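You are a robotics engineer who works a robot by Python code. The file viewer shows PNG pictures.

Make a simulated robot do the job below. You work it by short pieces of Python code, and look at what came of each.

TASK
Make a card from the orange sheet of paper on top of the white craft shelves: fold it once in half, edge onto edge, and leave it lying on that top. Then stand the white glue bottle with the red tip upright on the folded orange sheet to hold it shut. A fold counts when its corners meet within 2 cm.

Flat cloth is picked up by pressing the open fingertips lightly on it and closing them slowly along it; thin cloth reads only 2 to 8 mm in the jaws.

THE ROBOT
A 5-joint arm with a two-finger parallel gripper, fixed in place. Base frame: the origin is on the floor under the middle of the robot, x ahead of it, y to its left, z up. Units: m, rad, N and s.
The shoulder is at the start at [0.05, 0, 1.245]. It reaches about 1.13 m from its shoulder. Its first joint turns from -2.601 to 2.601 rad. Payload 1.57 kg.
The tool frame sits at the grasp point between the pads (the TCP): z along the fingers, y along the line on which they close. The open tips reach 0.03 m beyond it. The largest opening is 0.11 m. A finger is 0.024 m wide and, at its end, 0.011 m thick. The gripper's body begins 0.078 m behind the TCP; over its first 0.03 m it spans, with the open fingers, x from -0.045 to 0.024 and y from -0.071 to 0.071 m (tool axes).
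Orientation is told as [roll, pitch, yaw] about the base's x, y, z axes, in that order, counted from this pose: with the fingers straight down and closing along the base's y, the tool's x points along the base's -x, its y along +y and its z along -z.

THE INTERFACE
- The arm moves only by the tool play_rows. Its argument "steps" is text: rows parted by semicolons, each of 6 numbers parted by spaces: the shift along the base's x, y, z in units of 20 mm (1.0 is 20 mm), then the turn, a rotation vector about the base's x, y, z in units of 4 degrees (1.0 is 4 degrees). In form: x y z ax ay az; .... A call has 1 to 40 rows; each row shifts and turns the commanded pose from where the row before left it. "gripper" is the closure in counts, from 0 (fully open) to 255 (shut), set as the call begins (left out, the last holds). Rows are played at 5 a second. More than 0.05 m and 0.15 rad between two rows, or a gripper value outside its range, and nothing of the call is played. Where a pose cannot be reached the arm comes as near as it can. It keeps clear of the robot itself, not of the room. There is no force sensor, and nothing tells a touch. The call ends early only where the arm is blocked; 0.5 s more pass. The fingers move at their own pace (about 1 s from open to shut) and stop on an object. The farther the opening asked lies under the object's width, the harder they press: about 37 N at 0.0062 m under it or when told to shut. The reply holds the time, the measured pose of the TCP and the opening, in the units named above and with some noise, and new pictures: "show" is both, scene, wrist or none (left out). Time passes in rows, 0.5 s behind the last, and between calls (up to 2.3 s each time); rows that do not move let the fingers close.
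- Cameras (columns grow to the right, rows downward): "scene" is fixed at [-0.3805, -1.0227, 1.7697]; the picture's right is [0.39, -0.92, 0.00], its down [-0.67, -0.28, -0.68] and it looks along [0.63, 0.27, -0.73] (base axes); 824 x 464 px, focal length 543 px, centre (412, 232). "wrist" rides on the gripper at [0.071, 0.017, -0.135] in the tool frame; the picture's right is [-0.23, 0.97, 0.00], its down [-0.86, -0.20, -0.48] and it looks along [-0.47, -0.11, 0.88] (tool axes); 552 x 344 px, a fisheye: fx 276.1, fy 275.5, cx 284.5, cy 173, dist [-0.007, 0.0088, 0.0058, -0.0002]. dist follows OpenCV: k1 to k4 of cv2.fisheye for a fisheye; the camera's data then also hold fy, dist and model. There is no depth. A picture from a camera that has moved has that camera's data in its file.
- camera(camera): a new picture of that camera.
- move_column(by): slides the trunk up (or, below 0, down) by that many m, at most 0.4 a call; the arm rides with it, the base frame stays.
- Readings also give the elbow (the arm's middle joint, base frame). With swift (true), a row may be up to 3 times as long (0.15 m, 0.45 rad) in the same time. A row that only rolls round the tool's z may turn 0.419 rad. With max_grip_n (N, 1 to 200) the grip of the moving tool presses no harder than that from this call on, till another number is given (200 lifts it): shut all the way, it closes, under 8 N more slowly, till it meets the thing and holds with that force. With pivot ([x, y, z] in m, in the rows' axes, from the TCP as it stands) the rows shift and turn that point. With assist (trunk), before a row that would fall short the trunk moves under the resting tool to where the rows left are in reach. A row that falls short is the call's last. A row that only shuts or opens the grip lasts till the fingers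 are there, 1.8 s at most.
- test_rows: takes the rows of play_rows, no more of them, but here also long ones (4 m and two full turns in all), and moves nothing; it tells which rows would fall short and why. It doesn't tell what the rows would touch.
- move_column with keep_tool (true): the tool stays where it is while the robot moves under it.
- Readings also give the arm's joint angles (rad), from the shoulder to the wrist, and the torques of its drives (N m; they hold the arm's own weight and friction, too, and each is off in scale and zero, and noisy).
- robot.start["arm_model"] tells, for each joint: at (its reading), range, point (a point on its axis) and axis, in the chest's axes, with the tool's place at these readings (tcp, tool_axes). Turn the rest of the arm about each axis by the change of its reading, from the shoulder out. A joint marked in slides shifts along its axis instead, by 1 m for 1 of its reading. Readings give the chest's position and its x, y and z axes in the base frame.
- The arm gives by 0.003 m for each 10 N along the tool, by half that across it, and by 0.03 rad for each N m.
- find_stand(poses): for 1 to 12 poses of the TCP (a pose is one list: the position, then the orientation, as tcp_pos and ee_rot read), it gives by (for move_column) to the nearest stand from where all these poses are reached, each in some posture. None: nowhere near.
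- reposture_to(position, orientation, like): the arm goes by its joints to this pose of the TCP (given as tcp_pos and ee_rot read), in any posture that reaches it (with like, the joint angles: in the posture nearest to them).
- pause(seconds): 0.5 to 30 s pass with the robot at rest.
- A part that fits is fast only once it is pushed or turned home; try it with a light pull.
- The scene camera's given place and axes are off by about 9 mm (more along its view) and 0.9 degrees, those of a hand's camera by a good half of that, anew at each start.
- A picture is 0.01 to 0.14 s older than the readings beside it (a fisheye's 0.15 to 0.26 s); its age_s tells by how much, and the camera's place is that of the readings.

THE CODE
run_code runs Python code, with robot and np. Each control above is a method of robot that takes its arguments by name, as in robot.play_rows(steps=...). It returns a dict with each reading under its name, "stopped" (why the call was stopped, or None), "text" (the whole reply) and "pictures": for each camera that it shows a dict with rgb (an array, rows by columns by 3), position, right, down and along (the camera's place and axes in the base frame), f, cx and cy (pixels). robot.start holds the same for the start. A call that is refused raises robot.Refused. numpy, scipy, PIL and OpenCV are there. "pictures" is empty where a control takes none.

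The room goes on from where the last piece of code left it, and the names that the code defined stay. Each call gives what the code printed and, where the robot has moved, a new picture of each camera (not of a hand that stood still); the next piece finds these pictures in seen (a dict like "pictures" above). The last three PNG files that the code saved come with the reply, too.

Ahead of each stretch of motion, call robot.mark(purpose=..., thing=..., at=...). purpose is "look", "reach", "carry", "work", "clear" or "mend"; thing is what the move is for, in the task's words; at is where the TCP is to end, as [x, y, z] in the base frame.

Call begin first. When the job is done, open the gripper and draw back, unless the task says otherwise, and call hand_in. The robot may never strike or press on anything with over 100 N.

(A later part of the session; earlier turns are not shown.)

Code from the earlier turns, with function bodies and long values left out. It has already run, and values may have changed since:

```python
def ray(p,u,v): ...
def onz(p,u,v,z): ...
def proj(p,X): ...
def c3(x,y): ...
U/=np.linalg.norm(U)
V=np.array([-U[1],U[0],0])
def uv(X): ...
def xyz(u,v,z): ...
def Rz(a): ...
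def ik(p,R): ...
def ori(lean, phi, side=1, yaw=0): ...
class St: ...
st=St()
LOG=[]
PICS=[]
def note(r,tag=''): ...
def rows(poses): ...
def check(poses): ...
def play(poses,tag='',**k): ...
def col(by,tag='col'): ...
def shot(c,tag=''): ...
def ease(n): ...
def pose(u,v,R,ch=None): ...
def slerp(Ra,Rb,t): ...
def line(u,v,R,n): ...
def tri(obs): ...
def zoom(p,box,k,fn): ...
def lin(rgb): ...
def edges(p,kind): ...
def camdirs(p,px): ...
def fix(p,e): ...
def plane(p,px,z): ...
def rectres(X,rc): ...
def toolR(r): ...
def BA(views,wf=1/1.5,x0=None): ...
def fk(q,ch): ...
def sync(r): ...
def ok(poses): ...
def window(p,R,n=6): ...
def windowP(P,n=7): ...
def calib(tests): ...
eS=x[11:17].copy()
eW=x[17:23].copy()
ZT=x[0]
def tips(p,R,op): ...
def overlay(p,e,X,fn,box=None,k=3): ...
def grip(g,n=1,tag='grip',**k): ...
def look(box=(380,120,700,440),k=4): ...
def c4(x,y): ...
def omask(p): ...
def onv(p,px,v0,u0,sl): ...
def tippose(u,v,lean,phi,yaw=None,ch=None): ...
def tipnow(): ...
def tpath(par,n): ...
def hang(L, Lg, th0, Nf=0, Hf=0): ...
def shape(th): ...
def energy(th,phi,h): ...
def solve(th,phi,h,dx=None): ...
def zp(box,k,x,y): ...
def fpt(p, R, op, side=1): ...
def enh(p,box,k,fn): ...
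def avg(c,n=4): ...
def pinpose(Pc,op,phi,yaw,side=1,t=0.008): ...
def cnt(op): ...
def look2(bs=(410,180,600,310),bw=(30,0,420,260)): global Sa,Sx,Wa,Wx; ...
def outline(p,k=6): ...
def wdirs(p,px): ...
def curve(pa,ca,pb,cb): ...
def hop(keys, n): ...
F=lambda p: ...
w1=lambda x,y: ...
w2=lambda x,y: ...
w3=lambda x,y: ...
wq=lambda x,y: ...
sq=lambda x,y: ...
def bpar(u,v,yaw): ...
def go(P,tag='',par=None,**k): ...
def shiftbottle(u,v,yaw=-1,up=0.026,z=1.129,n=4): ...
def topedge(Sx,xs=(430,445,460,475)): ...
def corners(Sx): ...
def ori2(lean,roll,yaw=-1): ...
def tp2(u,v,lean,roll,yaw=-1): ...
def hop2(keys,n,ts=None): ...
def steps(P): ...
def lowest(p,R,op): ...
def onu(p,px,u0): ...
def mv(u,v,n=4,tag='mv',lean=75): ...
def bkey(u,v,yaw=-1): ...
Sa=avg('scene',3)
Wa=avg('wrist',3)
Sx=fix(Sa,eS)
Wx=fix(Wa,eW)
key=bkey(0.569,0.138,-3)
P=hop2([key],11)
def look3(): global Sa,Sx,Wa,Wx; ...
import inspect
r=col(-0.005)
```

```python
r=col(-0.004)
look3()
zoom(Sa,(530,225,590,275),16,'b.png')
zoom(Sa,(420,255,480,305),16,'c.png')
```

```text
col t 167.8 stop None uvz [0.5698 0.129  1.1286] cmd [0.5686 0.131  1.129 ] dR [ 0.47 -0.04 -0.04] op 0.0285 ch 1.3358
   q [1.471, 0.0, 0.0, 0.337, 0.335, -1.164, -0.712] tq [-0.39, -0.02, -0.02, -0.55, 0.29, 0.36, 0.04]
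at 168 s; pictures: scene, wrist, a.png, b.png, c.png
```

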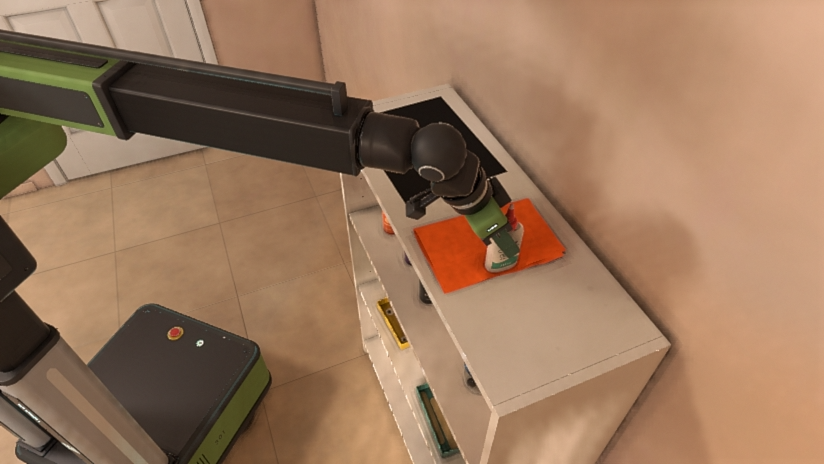

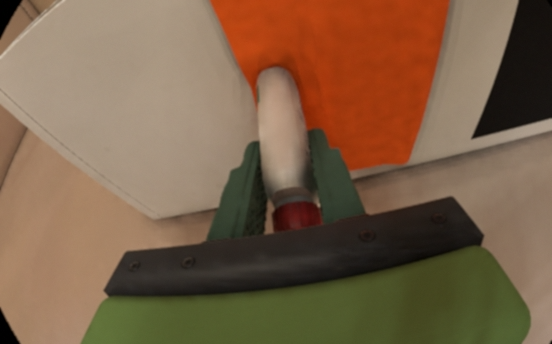

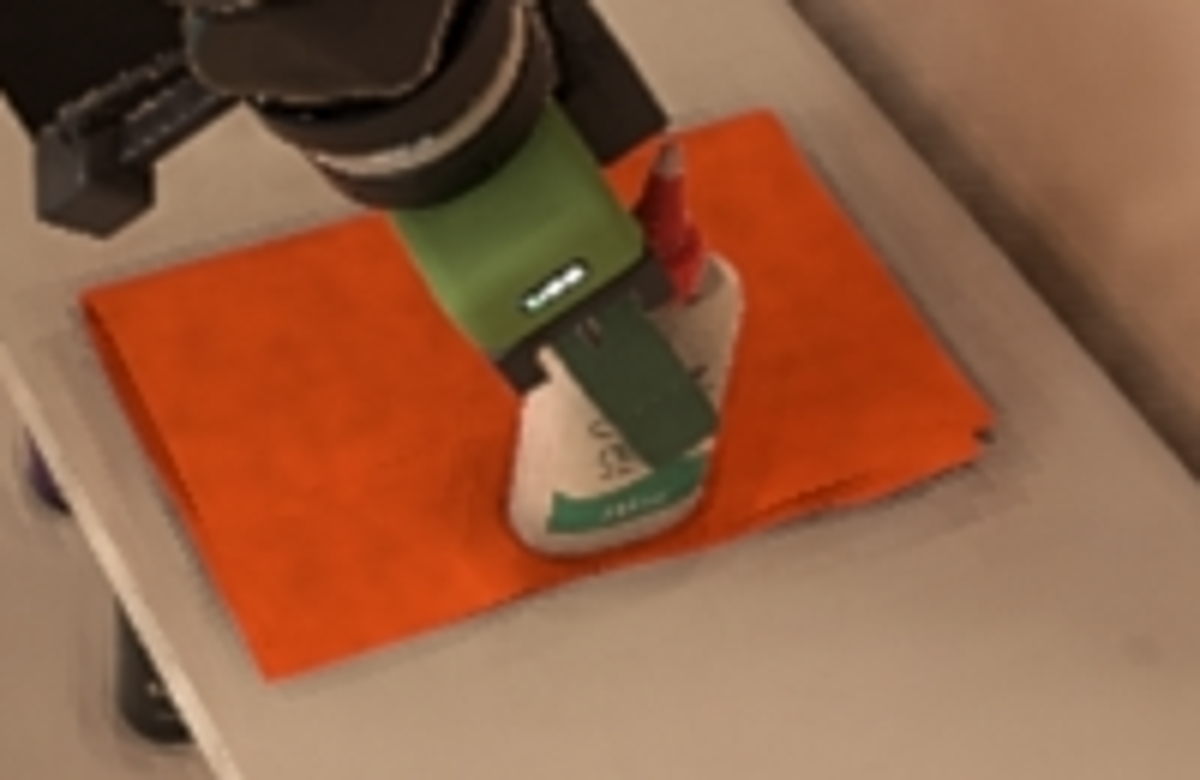

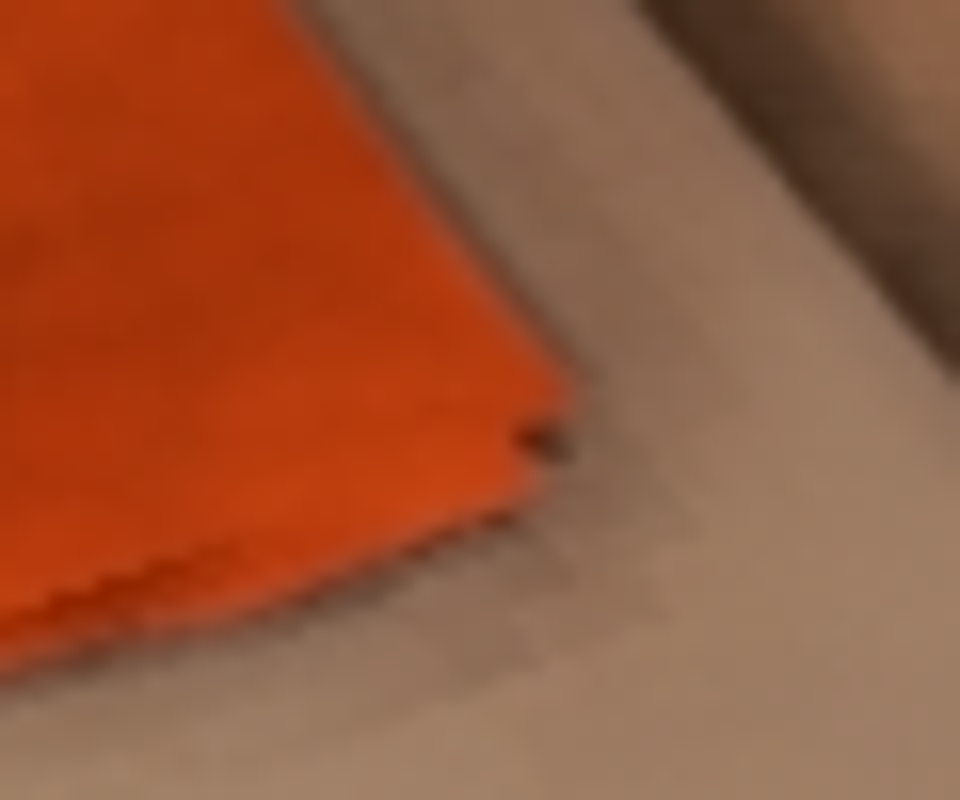

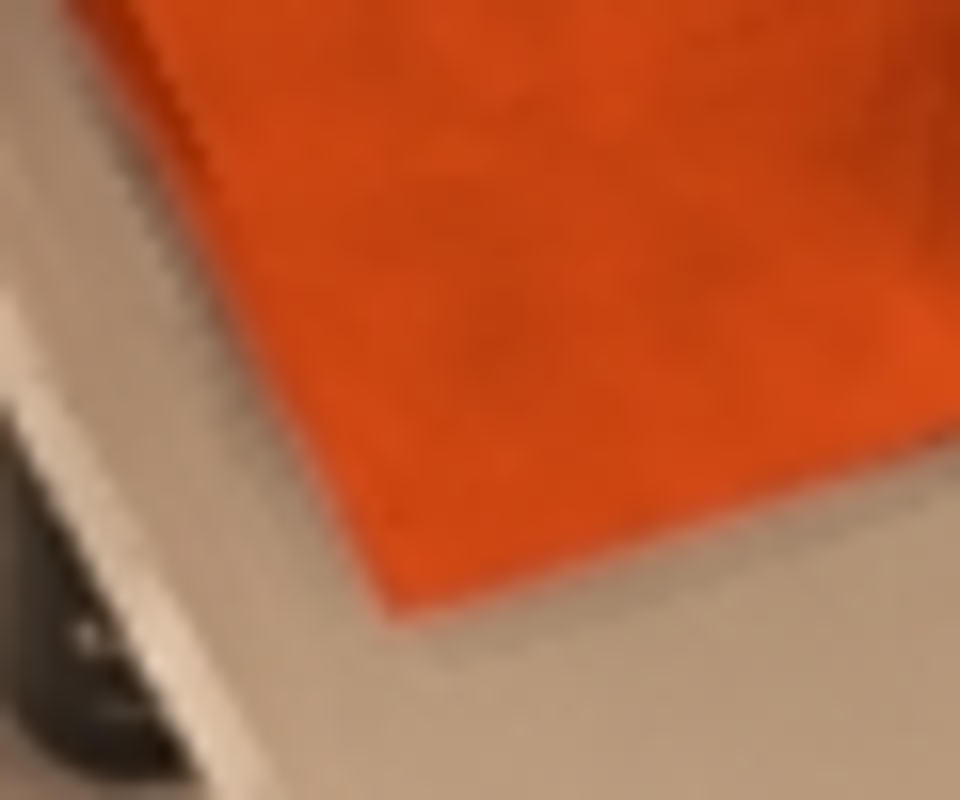

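```python
box=(530,225,590,275)
up=zp(box,16,588,395);lo=zp(box,16,548,488)
print(up,lo)
for h in (0,0.005,0.01,0.015,0.02,0.025):
    print(h, uv(plane(Sx,*up,ZT+h)) if False else None)
```

```text
(566.28125, 249.21875) (563.78125, 255.03125)
0 None
0.005 None
0.01 None
0.015 None
0.02 None
0.025 None
at 168 s; pictures: none, as the robot has not moved
```

```python
def P3(px,h,S=None): 
    S=Sx if S is None else S
    return uv(plane(S,np.array([px]),ZT+h)[0])[0]
for hl in (0,0.005,0.01):
    L=P3(lo,hl)
    print('lower',L)
    for h in (0,0.005,0.01,0.015,0.02,0.025,0.03):
        if h>=hl:
            Uu=P3(up,h);print('  ',h,Uu,np.linalg.norm(Uu-L).round(4))
b6=(400,180,600,310)
for nm,xy in dict(foldfront=(80,298),foldback=(768,107),front=(268,684)).items():
    print(nm,[P3(zp(b6,6,*xy),h).round(4) for h in (0,0.01,0.02)])
```

```text
lower [0.5935 0.2499 1.0503]
   0 [0.5839 0.2616 1.0503] 0.0151
   0.005 [0.5872 0.2582 1.0553] 0.0115
   0.01 [0.5905 0.2547 1.0603] 0.0115
   0.015 [0.5938 0.2513 1.0653] 0.0151
   0.02 [0.5971 0.2478 1.0703] 0.0204
   0.025 [0.6003 0.2443 1.0753] 0.0265
   0.03 [0.6036 0.2409 1.0803] 0.0329
lower [0.5967 0.2465 1.0553]
   0.005 [0.5872 0.2582 1.0553] 0.015
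   0.01 [0.5905 0.2547 1.0603] 0.0114
   0.015 [0.5938 0.2513 1.0653] 0.0114
   0.02 [0.5971 0.2478 1.0703] 0.0151
   0.025 [0.6003 0.2443 1.0753] 0.0204
   0.03 [0.6036 0.2409 1.0803] 0.0265
lower [0.5999 0.2431 1.0603]
   0.01 [0.5905 0.2547 1.0603] 0.0149
   0.015 [0.5938 0.2513 1.0653] 0.0113
   0.02 [0.5971 0.2478 1.0703] 0.0114
   0.025 [0.6003 0.2443 1.0753] 0.0151
   0.03 [0.6036 0.2409 1.0803] 0.0205
foldfront [array([0.4317, 0.0336, 1.0503]), array([0.4404, 0.0298, 1.0603]), array([0.4491, 0.0261, 1.0703])]
foldback [array([0.4427, 0.2696, 1.0503]), array([0.4512, 0.2626, 1.0603]), array([0.4597, 0.2556, 1.0703])]
front [array([0.5854, 0.0229, 1.0503]), array([0.5919, 0.0193, 1.0603]), array([0.5984, 0.0157, 1.0703])]
at 168 s; pictures: none, as the robot has not moved
```

```python
key=(0.572,0.035,30,0,-3)
P=hop2([key],7)
print(ok(P))
robot.mark(purpose="clear",thing="white glue bottle with the red tip",at=[float(x) for x in P[-1][0]])
grip(cnt(0.07),1,max_grip_n=200)
r=go(P,'back');st.par2=np.array(key,float)
look3()
zoom(Wa,(0,0,552,344),2,'b.png')
```

```text
True
grip t 168.7 stop None uvz [0.5693 0.1282 1.1289] cmd [0.5686 0.131  1.129 ] dR [ 0.51 -0.   -0.04] op 0.0698 ch 1.3359
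   q [1.47, 0.0, 0.0, 0.337, 0.333, -1.168, -0.71] tq [-0.16, -0.02, 0.01, -0.09, 0.4, 0.44, 0.0]
back t 170.9 stop None uvz [0.5732 0.0169 1.1284] cmd [0.5712 0.02   1.129 ] dR [ 0.32 -0.04 -0.04] op 0.0698 ch 1.335
   q [1.567, 0.0, 0.0, 0.257, 0.372, -1.197, -0.808] tq [0.4, -0.01, 0.01, 0.29, 0.39, 0.32, -0.01]
at 171 s; pictures: scene, wrist, a.png, b.png
```

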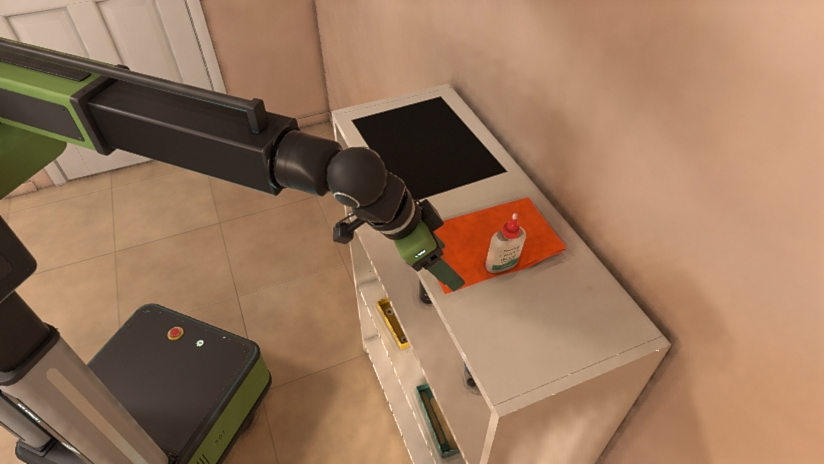

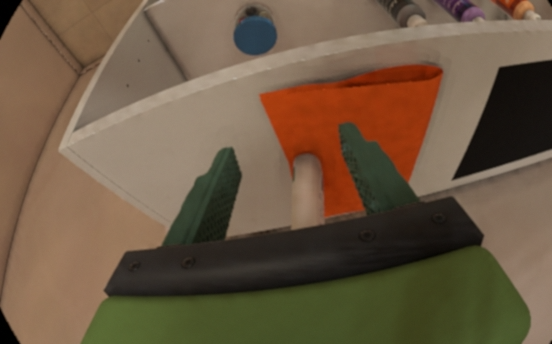

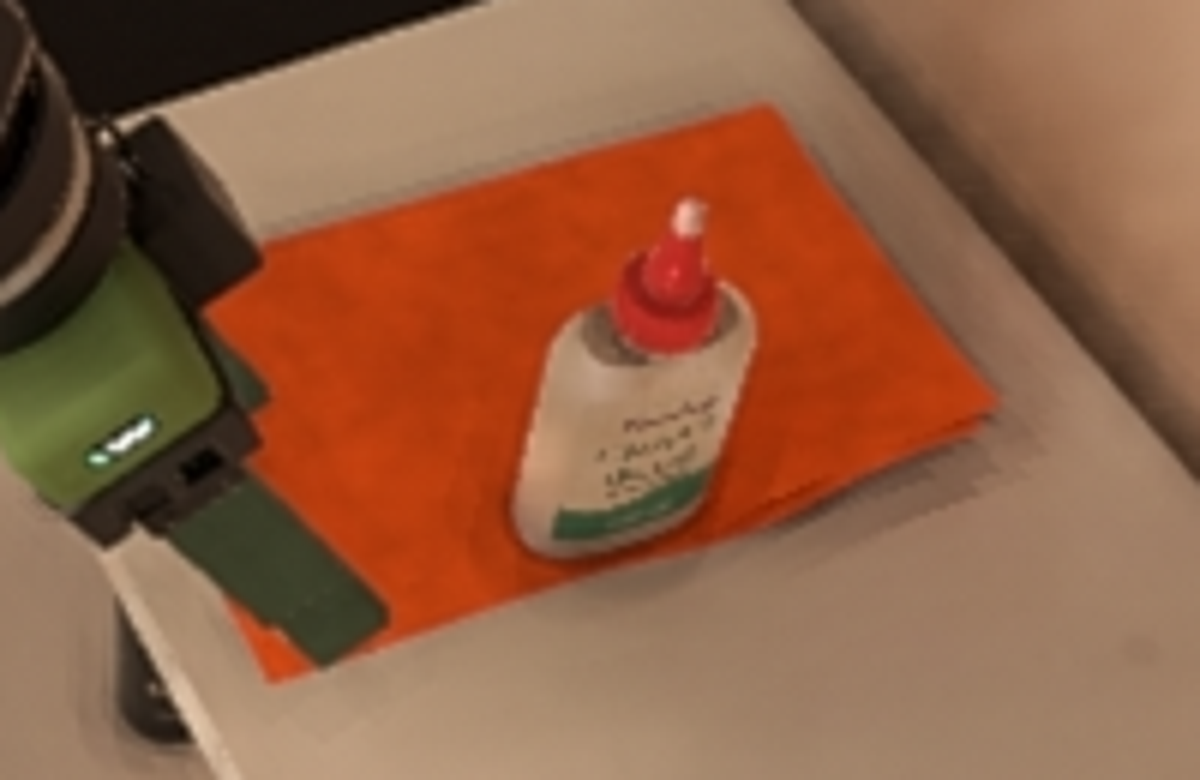

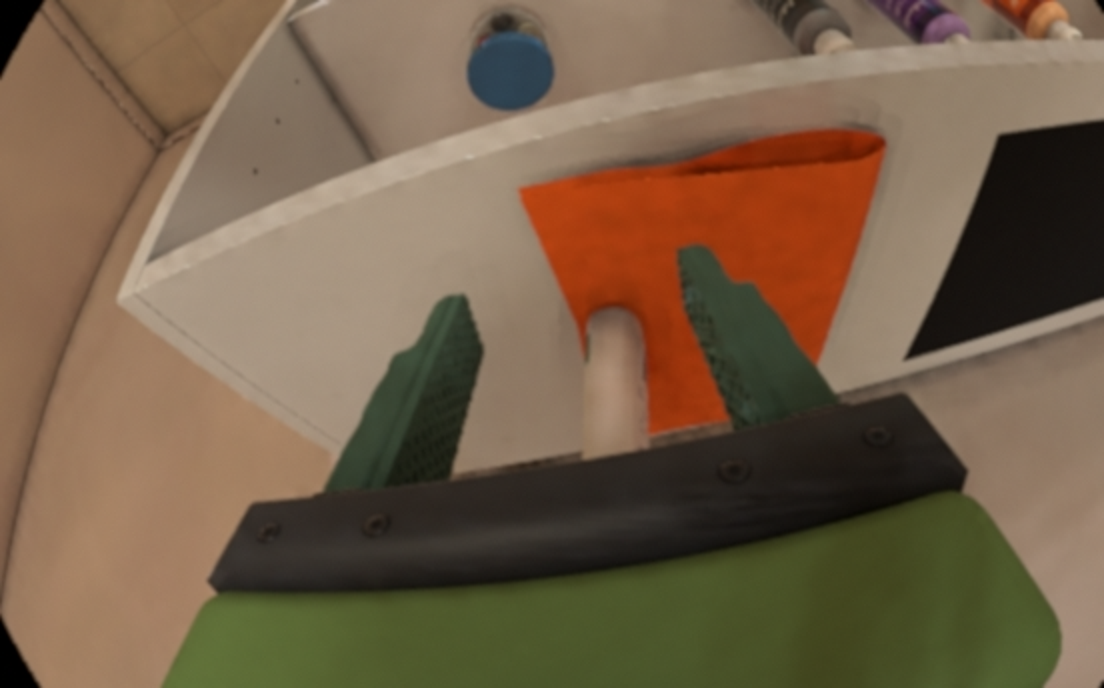

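```python
from PIL import Image, ImageDraw
Sa=avg('scene',6);Sx=fix(Sa,eS);Wa=avg('wrist',5);Wx=fix(Wa,eW)
bs=(470,200,580,290)
zoom(Sa,bs,10,'a.png')
im=Image.open('a.png');d=ImageDraw.Draw(im)
for z in (0.002,0.149):
    q=proj(Sx,xyz(0.569,0.138,ZT+z))[0];x=(q[0]-bs[0]+.5)*10;y=(q[1]-bs[1]+.5)*10
    d.ellipse([x-5,y-5,x+5,y+5],outline='blue');print(z,q,x,y)
im.save('a.png')
bw=(240,50,460,240)
zoom(Wa,bw,5,'b.png')
im=Image.open('b.png');d=ImageDraw.Draw(im)
for z in np.arange(0.002,0.15,0.02):
  for du in (-0.0145,0.0145):
    q=proj(Wx,xyz(0.569+du,0.138-0.018,ZT+z))[0];x=(q[0]-bw[0]+.5)*5;y=(q[1]-bw[1]+.5)*5
    d.ellipse([x-3,y-3,x+3,y+3],outline='blue')
im.save('b.png')
print(uv(Wx['position']))
```

```text
0.002 [500.7905 264.1275] 312.90492407265845 646.2754256079614
0.149 [512.0476 202.0314] 425.47612531028676 25.31425476183813
[[ 0.5508 -0.1136  1.2115]]
at 171 s; pictures: a.png, b.png
```

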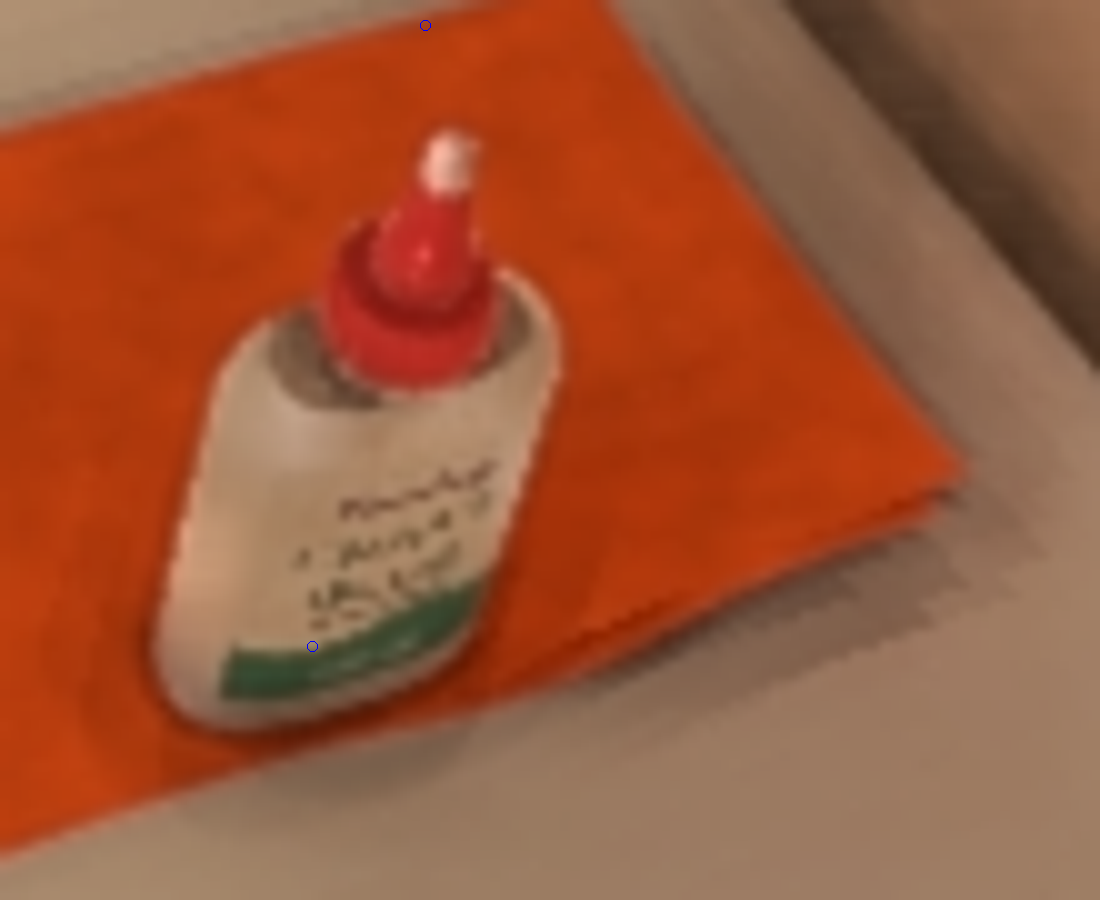

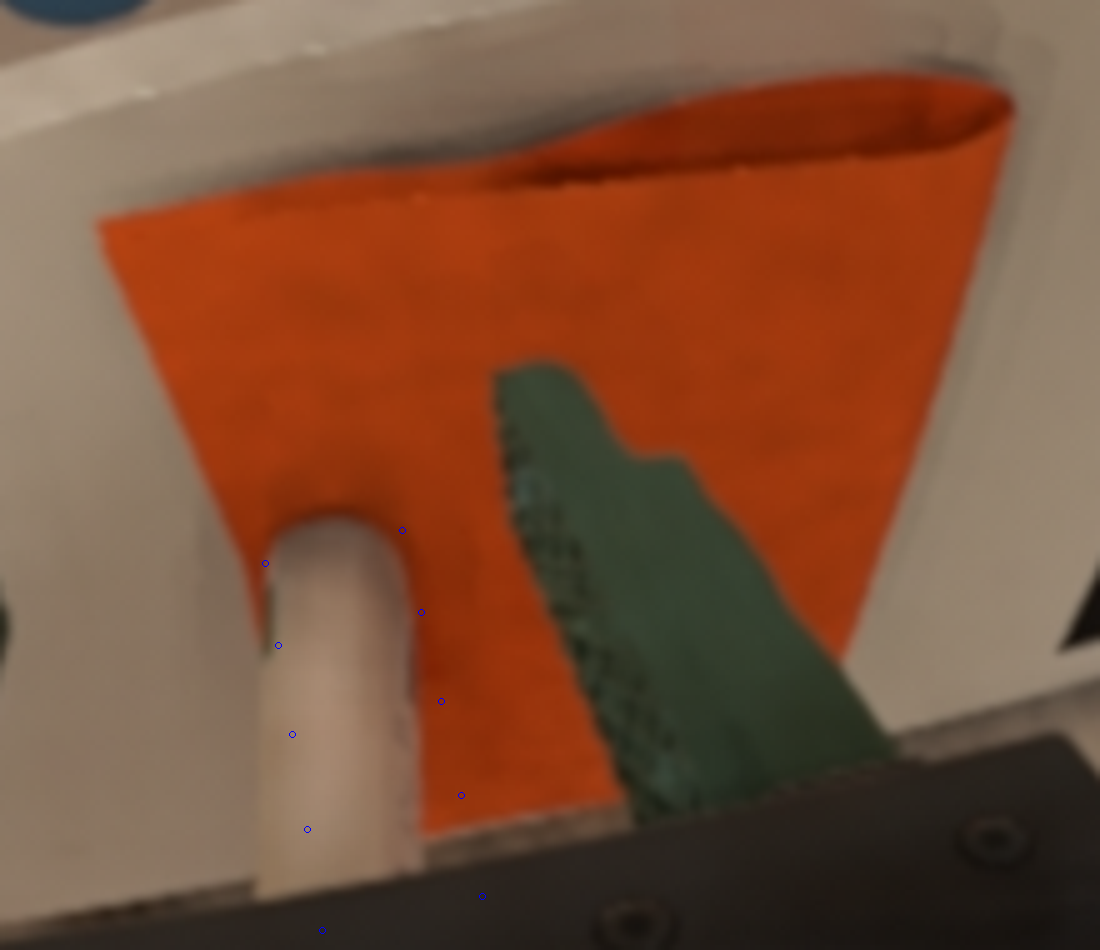

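```python
from scipy.optimize import least_squares
tp=np.array(zp(bs,10,455,148))
for hb in (0.002,0.004):
    B=xyz(0.570,0.138,ZT+hb)
    def f(a):
        dvec=np.sin(a[0])*U+np.sin(a[1])*V;dvec=dvec+np.array([0,0,np.sqrt(1-dvec@dvec)])
        return proj(Sx,B+0.147*dvec)[0]-tp
    s=least_squares(f,[0.1,0]);print(hb,np.degrees(s.x))
import os
print(sorted(os.listdir('.')))
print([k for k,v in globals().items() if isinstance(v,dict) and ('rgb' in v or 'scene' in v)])
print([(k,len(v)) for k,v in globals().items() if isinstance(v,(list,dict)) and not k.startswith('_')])
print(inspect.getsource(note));print(robot.start['arm_model'])
```

```text
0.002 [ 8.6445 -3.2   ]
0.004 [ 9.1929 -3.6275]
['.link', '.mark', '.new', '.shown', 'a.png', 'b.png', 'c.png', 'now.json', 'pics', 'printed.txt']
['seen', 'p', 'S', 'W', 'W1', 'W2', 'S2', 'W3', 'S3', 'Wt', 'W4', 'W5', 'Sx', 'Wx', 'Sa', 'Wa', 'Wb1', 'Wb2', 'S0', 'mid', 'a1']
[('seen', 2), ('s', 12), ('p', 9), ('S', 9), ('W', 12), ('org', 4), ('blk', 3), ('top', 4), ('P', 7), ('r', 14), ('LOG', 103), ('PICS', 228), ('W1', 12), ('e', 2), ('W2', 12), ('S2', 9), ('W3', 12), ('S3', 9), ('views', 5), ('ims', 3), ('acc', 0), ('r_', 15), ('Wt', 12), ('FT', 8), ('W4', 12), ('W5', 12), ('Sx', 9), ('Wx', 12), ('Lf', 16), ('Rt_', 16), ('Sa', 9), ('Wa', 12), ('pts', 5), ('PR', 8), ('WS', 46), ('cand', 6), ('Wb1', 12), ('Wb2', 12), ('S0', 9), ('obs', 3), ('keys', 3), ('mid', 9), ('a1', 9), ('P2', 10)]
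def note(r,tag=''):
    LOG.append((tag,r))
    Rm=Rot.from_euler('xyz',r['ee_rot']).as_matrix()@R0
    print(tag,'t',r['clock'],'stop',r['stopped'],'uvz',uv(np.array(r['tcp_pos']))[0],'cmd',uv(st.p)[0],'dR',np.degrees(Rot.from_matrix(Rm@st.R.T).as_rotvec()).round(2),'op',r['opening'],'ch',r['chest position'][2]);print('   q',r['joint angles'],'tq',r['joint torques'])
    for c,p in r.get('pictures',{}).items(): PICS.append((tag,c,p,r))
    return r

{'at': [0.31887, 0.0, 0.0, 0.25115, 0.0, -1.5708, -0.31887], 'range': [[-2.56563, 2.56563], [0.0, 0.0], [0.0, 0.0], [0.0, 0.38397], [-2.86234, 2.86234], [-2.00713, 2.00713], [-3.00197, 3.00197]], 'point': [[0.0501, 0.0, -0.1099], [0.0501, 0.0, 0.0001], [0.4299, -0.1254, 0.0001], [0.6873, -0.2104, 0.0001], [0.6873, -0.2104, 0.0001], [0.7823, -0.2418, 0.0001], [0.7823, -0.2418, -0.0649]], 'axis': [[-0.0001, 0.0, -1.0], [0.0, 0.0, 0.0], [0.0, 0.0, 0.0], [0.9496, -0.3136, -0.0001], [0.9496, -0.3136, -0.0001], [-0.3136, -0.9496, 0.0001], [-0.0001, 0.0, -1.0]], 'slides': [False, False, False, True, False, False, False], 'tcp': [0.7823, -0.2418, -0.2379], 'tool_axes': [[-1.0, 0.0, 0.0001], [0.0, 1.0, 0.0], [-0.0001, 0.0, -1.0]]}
at 171 s; pictures: none, as the robot has not moved
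```

```python
for i,(t,r) in enumerate(LOG):
    print(i,t,r['clock'],uv(np.array(r['tcp_pos']))[0],np.round(r['ee_rot'],2),r['opening'])
print([(i,t,c,r['clock']) for i,(t,c,p,r) in enumerate(PICS)][::3])
```

```text
0 col 2.2 [-0.3238  0.0469  1.1566] [ 0. -0.  0.] 0.11
1 in1 6.9 [0.2708 0.1346 1.1574] [ 0.    0.   -0.81] 0.0601
2 hover 8.4 [0.3885 0.1445 1.1592] [ 0.   -0.12 -0.82] 0.0601
3 hover 10.7 [0.5145 0.1524 1.1688] [ 0.   -0.32 -0.82] 0.0601
4 hover 11.8 [0.5403 0.1512 1.1708] [ 0.   -0.35 -0.83] 0.0601
5 col 12.9 [0.5407 0.1516 1.1186] [ 0.   -0.35 -0.83] 0.0601
6 col 13.9 [0.5405 0.1497 1.0829] [-0.   -0.35 -0.83] 0.0601
7 grip 14.8 [0.5404 0.1503 1.0829] [-0.   -0.35 -0.83] 0.0479
8 grip 15.3 [0.5405 0.1503 1.083 ] [-0.   -0.35 -0.83] 0.0381
9 grip 16.1 [0.5407 0.1502 1.083 ] [-0.   -0.35 -0.83] 0.0263
10 grip 16.8 [0.5407 0.1502 1.0829] [-0.   -0.35 -0.83] 0.017
11 grip 18.4 [0.5396 0.1509 1.0835] [ 0.   -0.35 -0.83] 0.0016
12 col 20.7 [0.54   0.1524 1.2469] [-0.   -0.35 -0.83] 0.0016
13 tilt 24.0 [0.4491 0.1557 1.3208] [-0.87 -0.23 -0.56] 0.0016
14 curl 31.3 [0.5032 0.148  1.2481] [-0.11 -0.34 -0.74] 0.0016
15 align 32.4 [0.4893 0.1497 1.2492] [-0.11 -0.34 -0.8 ] 0.0016
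16 col 34.4 [0.4879 0.15   1.1137] [-0.11 -0.34 -0.8 ] 0.0016
17 align 35.3 [0.4748 0.1505 1.1127] [-0.11 -0.34 -0.8 ] 0.0016
18 col 36.1 [0.476  0.1502 1.0925] [-0.11 -0.35 -0.8 ] 0.0016
19 col 37.0 [0.4752 0.1502 1.0839] [-0.11 -0.35 -0.8 ] 0.0016
20 open 37.9 [0.4819 0.1492 1.0844] [-0.1  -0.35 -0.8 ] 0.0178
21 open 38.9 [0.4893 0.1478 1.0845] [-0.1  -0.36 -0.8 ] 0.036
22 open 39.9 [0.4993 0.1459 1.0858] [-0.1  -0.37 -0.8 ] 0.0552
23 open 40.9 [0.508  0.1455 1.0865] [-0.09 -0.38 -0.81] 0.0731
24 open 41.9 [0.5186 0.1452 1.0868] [-0.08 -0.38 -0.81] 0.0912
25 open 42.9 [0.529  0.1442 1.084 ] [-0.06 -0.38 -0.82] 0.11
26 press 44.1 [0.532  0.1454 1.0834] [-0.   -0.34 -0.84] 0.1099
27 col 45.0 [0.5323 0.1481 1.1034] [-0.   -0.33 -0.84] 0.11
28 col 46.1 [0.5333 0.1461 1.1234] [-0.   -0.33 -0.84] 0.11
29 hop 47.9 [0.5337 0.0741 1.1109] [ 0.   -0.04 -0.84] 0.11
30 col 48.9 [0.5318 0.0737 1.0815] [ 0.   -0.04 -0.84] 0.11
31 col 50.4 [0.5325 0.0746 1.1153] [ 0.   -0.04 -0.84] 0.11
32 hop 52.8 [0.5351 0.1989 1.1543] [ 0.   -0.58 -0.84] 0.11
33 hop 54.2 [0.5207 0.202  1.1786] [ 0.   -0.75 -0.84] 0.11
34 col 55.6 [0.5214 0.2023 1.1004] [ 0.01 -0.75 -0.84] 0.11
35 roll 57.0 [0.538  0.2049 1.0873] [ 0.   -0.67 -0.84] 0.11
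36 press 57.9 [0.5383 0.206  1.0819] [ 0.   -0.63 -0.84] 0.11
37 col 59.4 [0.537  0.2062 1.1258] [ 0.   -0.62 -0.84] 0.11
38 col 61.2 [0.5385 0.2067 1.2158] [ 0.   -0.62 -0.84] 0.11
39 tobottle 64.4 [0.3898 0.0437 1.1858] [ 0.   -0.35 -0.55] 0.0749
40 col 65.6 [0.3911 0.0438 1.127 ] [ 0.   -0.35 -0.55] 0.0749
41 grip 69.8 [0.3909 0.0438 1.127 ] [ 0.   -0.35 -0.55] 0.0284
42 col 70.8 [0.3908 0.044  1.1666] [ 0.   -0.35 -0.55] 0.0284
43 carry 73.0 [0.4893 0.1374 1.167 ] [ 0.   -0.34 -0.8 ] 0.0284
44 col 73.9 [0.4883 0.1374 1.1359] [ 0.   -0.35 -0.79] 0.0284
45 col 74.8 [0.4894 0.1386 1.1297] [ 0.   -0.35 -0.79] 0.0284
46 col 75.8 [0.49   0.1379 1.1556] [ 0.   -0.35 -0.79] 0.0284
47 shift 76.4 [0.4899 0.138  1.1555] [ 0.   -0.35 -0.79] 0.0284
48 shift 76.7 [0.4899 0.138  1.1555] [ 0.   -0.35 -0.79] 0.0284
49 shift 77.0 [0.4899 0.138  1.1555] [ 0.   -0.35 -0.79] 0.0284
50 shift 77.3 [0.4899 0.138  1.1555] [ 0.   -0.35 -0.79] 0.0284
51 shift 77.6 [0.4899 0.138  1.1555] [ 0.   -0.35 -0.79] 0.0284
52 shift 78.1 [0.4912 0.1377 1.1546] [ 0.   -0.34 -0.79] 0.0284
53 col 79.0 [0.4911 0.1379 1.1285] [ 0.   -0.35 -0.8 ] 0.0284
54 col 80.0 [0.491  0.1388 1.1543] [ 0.   -0.35 -0.8 ] 0.0284
55 shift 81.3 [0.5226 0.1557 1.1552] [ 0.   -0.35 -0.8 ] 0.0284
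56 col 82.2 [0.5233 0.1563 1.1273] [ 0.   -0.35 -0.8 ] 0.0284
57 col 83.3 [0.5228 0.1556 1.131 ] [ 0.   -0.35 -0.8 ] 0.0284
58 col 84.2 [0.5222 0.1555 1.1347] [ 0.   -0.35 -0.8 ] 0.0284
59 col 85.1 [0.5221 0.1556 1.1595] [ 0.   -0.35 -0.79] 0.0284
60 shift 86.5 [0.4688 0.1449 1.1579] [ 0.   -0.35 -0.79] 0.0284
61 col 87.4 [0.4682 0.1447 1.1329] [ 0.   -0.35 -0.79] 0.0284
62 col 89.1 [0.4687 0.1461 1.162 ] [ 0.   -0.35 -0.79] 0.0284
63 park 90.8 [0.3922 0.1451 1.1616] [ 0.   -0.35 -0.8 ] 0.0284
64 col 91.8 [0.3921 0.1446 1.1259] [ 0.   -0.35 -0.79] 0.0284
65 grip 92.3 [0.3923 0.1444 1.1259] [ 0.   -0.35 -0.79] 0.0565
66 clear 94.8 [0.3945 0.0599 1.1353] [ 0.01 -0.43 -0.82] 0.0565
67 front 99.8 [ 0.5533 -0.0195  1.2887] [ 1.31 -0.   -2.36] 0.0244
68 col 102.5 [ 0.553  -0.0193  1.0966] [ 1.31 -0.   -2.36] 0.0244
69 col 103.3 [ 0.5526 -0.0195  1.0836] [ 1.31 -0.   -2.36] 0.0244
70 insert 105.4 [0.5635 0.0364 1.0827] [ 1.31 -0.   -2.36] 0.0244
71 grip 107.4 [0.5634 0.0361 1.0822] [ 1.31 -0.   -2.36] 0.0019
72 col 110.1 [0.564  0.0374 1.282 ] [ 1.3   0.   -2.36] 0.0019
73 col 112.1 [0.5631 0.0368 1.3275] [ 1.3  -0.   -2.36] 0.0019
74 roll1 116.4 [0.5536 0.038  1.3289] [ 0.  -1.3 -0.8] 0.0019
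75 roll2 121.1 [0.4937 0.0372 1.3284] [-1.31 -0.    0.78] 0.0019
76 mv 122.8 [0.5115 0.085  1.3283] [-1.31 -0.    0.78] 0.0019
77 col 124.6 [0.5126 0.0834 1.2171] [-1.31 -0.    0.78] 0.0019
78 mv 126.0 [0.5012 0.0565 1.2163] [-1.31 -0.    0.78] 0.0019
79 col 127.0 [0.5009 0.0567 1.176 ] [-1.31 -0.    0.78] 0.0019
80 mv 128.3 [0.4905 0.0326 1.1766] [-1.31 -0.    0.78] 0.0019
81 col 129.3 [0.4911 0.0327 1.1302] [-1.31 -0.    0.78] 0.0019
82 mv 130.3 [0.4844 0.0232 1.1314] [-1.31 -0.    0.78] 0.0019
83 col 131.6 [0.4834 0.0241 1.0769] [-1.31 -0.    0.78] 0.0019
84 grip 136.8 [0.4836 0.0217 1.0785] [-1.31 -0.    0.77] 0.0094
85 mv 138.3 [ 0.4831 -0.0352  1.0772] [-1.31 -0.    0.78] 0.0094
86 grip 138.8 [ 0.4832 -0.0353  1.0771] [-1.31 -0.    0.78] 0.013
87 col 140.2 [ 0.4822 -0.0355  1.0541] [-1.31 -0.    0.78] 0.013
88 mv 141.8 [ 0.4844 -0.0859  1.0543] [-1.31 -0.    0.78] 0.013
89 col 144.5 [ 0.4839 -0.0857  1.2583] [-1.31 -0.    0.78] 0.013
90 upright 149.3 [ 0.5186 -0.0661  1.0836] [ 0.    0.   -0.79] 0.0602
91 push 151.9 [0.5174 0.0144 1.0842] [ 0.    0.   -0.79] 0.0602
92 tobottle 155.4 [0.3937 0.058  1.1152] [ 0.   -0.51 -0.79] 0.0602
93 col 156.2 [0.3932 0.0599 1.1259] [ 0.   -0.51 -0.79] 0.0602
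94 in 158.2 [0.394  0.1411 1.1258] [ 0.01 -0.52 -0.8 ] 0.0602
95 grip 160.8 [0.3934 0.141  1.126 ] [ 0.   -0.52 -0.79] 0.0286
96 col 161.9 [0.3947 0.1431 1.1765] [ 0.01 -0.52 -0.8 ] 0.0286
97 carry 164.9 [0.5688 0.1276 1.1776] [ 0.   -0.52 -0.83] 0.0285
98 col 165.9 [0.5709 0.1284 1.1373] [ 0.   -0.52 -0.83] 0.0285
99 col 166.8 [0.5692 0.1287 1.1334] [ 0.   -0.52 -0.83] 0.0285
100 col 167.8 [0.5698 0.129  1.1286] [ 0.01 -0.52 -0.83] 0.0285
101 grip 168.7 [0.5693 0.1282 1.1289] [ 0.01 -0.52 -0.83] 0.0698
102 back 170.9 [0.5732 0.0169 1.1284] [ 0.   -0.52 -0.83] 0.0698
Traceback (most recent call last):
  File "code88", line 3, in <module>
    print([(i,t,c,r['clock']) for i,(t,c,p,r) in enumerate(PICS)][::3])
                  ~^^^^^^^^^
KeyError: 'clock'
at 171 s; pictures: none, as the robot has not moved
```

```python
def tclock(i):
    for j in range(i,-1,-1):
        if isinstance(PICS[j][3],dict) and 'clock' in PICS[j][3]: return PICS[j][3]['clock']
    return None
print(PICS[-1][0],PICS[-1][1],PICS[-1][3].keys() if PICS[-1][3] else None)
for i,(t,c,p,r) in enumerate(PICS): 
    if i==0 or (t,c)!=PICS[i-1][:2]: print(i,t,c,r.get('clock'),uv(np.array(p['position']))[0].round(3) if c=='wrist' else '')
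```

```text
wrist dict_keys(['stopped', 'text', 'taken', 'pictures'])
0  scene None 
1  wrist None [0.515 0.038 1.186]
2  scene None 
3  wrist None [0.516 0.039 1.35 ]
4  scene None 
5  wrist None [0.355 0.046 1.377]
6  scene None 
7  wrist None [0.475 0.033 1.348]
8  scene None 
9  wrist None [0.454 0.037 1.215]
10  scene None 
11  wrist None [0.44  0.037 1.192]
12  scene None 
16  wrist None [0.44  0.037 1.192]
20  scene None 
23  wrist None [0.465 0.031 1.185]
26  scene None 
29  wrist None [0.487 0.029 1.184]
32  scene None 
35  wrist None [0.506 0.034 1.187]
38  scene None 
41  wrist None [0.507 0.036 1.208]
44  scene None 
47  wrist None [0.507 0.036 1.229]
50  scene None 
53  wrist None [ 0.511 -0.002  1.213]
56  scene None 
59  wrist None [ 0.512 -0.001  1.247]
62  scene None 
65  wrist None [0.508 0.067 1.227]
68  scene None 
71  wrist None [0.494 0.058 1.151]
74  scene None 
77  wrist None [0.512 0.066 1.15 ]
80  scene None 
83  wrist None [0.512 0.069 1.149]
86  scene None 
89  wrist None [0.512 0.071 1.194]
92  scene None 
95  wrist None [ 0.399 -0.072  1.288]
98  scene None 
101  wrist None [ 0.398 -0.071  1.23 ]
104  scene None 
107  wrist None [0.469 0.025 1.238]
110  scene None 
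113  wrist None [0.471 0.025 1.232]
116  scene None 
119  wrist None [0.471 0.024 1.231]
122  scene None 
125  wrist None [0.504 0.042 1.231]
128  scene None 
135  wrist None [0.448 0.032 1.235]
138  scene None 
141  wrist None [0.373 0.032 1.23 ]
148  scene None 
149  wrist None [ 0.49  -0.089  1.134]
151  scene None 
159  wrist None [ 0.561 -0.099  1.348]
162  scene None 
171  wrist None [ 0.551 -0.173  1.096]
174  scene None 
177  wrist None [ 0.553 -0.222  1.073]
180  scene None 
183  wrist None [ 0.501 -0.058  1.221]
186  scene None 
189  wrist None [ 0.375 -0.071  1.209]
192  scene None 
195  wrist None [ 0.545 -0.     1.22 ]
197  scene None 
200  wrist None [ 0.545 -0.     1.22 ]
202  scene None 
205  wrist None [ 0.547 -0.001  1.214]
207  scene None 
210  wrist None [ 0.545 -0.     1.211]
212  scene None 
215  wrist None [ 0.549 -0.112  1.21 ]
217  scene None 
223  wrist None [ 0.549 -0.112  1.21 ]
at 171 s; pictures: none, as the robot has not moved
```

```python
def mosaic(items,fn,cols=2):
    ims=[Image.fromarray(PICS[i][2]['rgb']).crop(b).resize((int((b[2]-b[0])*k),int((b[3]-b[1])*k)),Image.BICUBIC) for i,b,k in items]
    w=max(i.width for i in ims);h=max(i.height for i in ims);M=Image.new('RGB',(w*cols,h*((len(ims)+cols-1)//cols)))
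    for j,i in enumerate(ims): M.paste(i,((j%cols)*w,(j//cols)*h))
    M.save(fn)
fw=(0,0,552,344)
mosaic([(47,fw,1.5),(89,fw,1.5),(141,fw,1.5),(149,fw,1.5)],'a.png')
mosaic([(171,fw,1.5),(177,fw,1.5),(183,fw,1.5),(189,fw,1.5)],'b.png')
fs=(390,170,600,320)
mosaic([(98,fs,4),(148,fs,4),(180,fs,4),(186,fs,4)],'c.png')
```

```text
at 171 s; pictures: a.png, b.png, c.png
```

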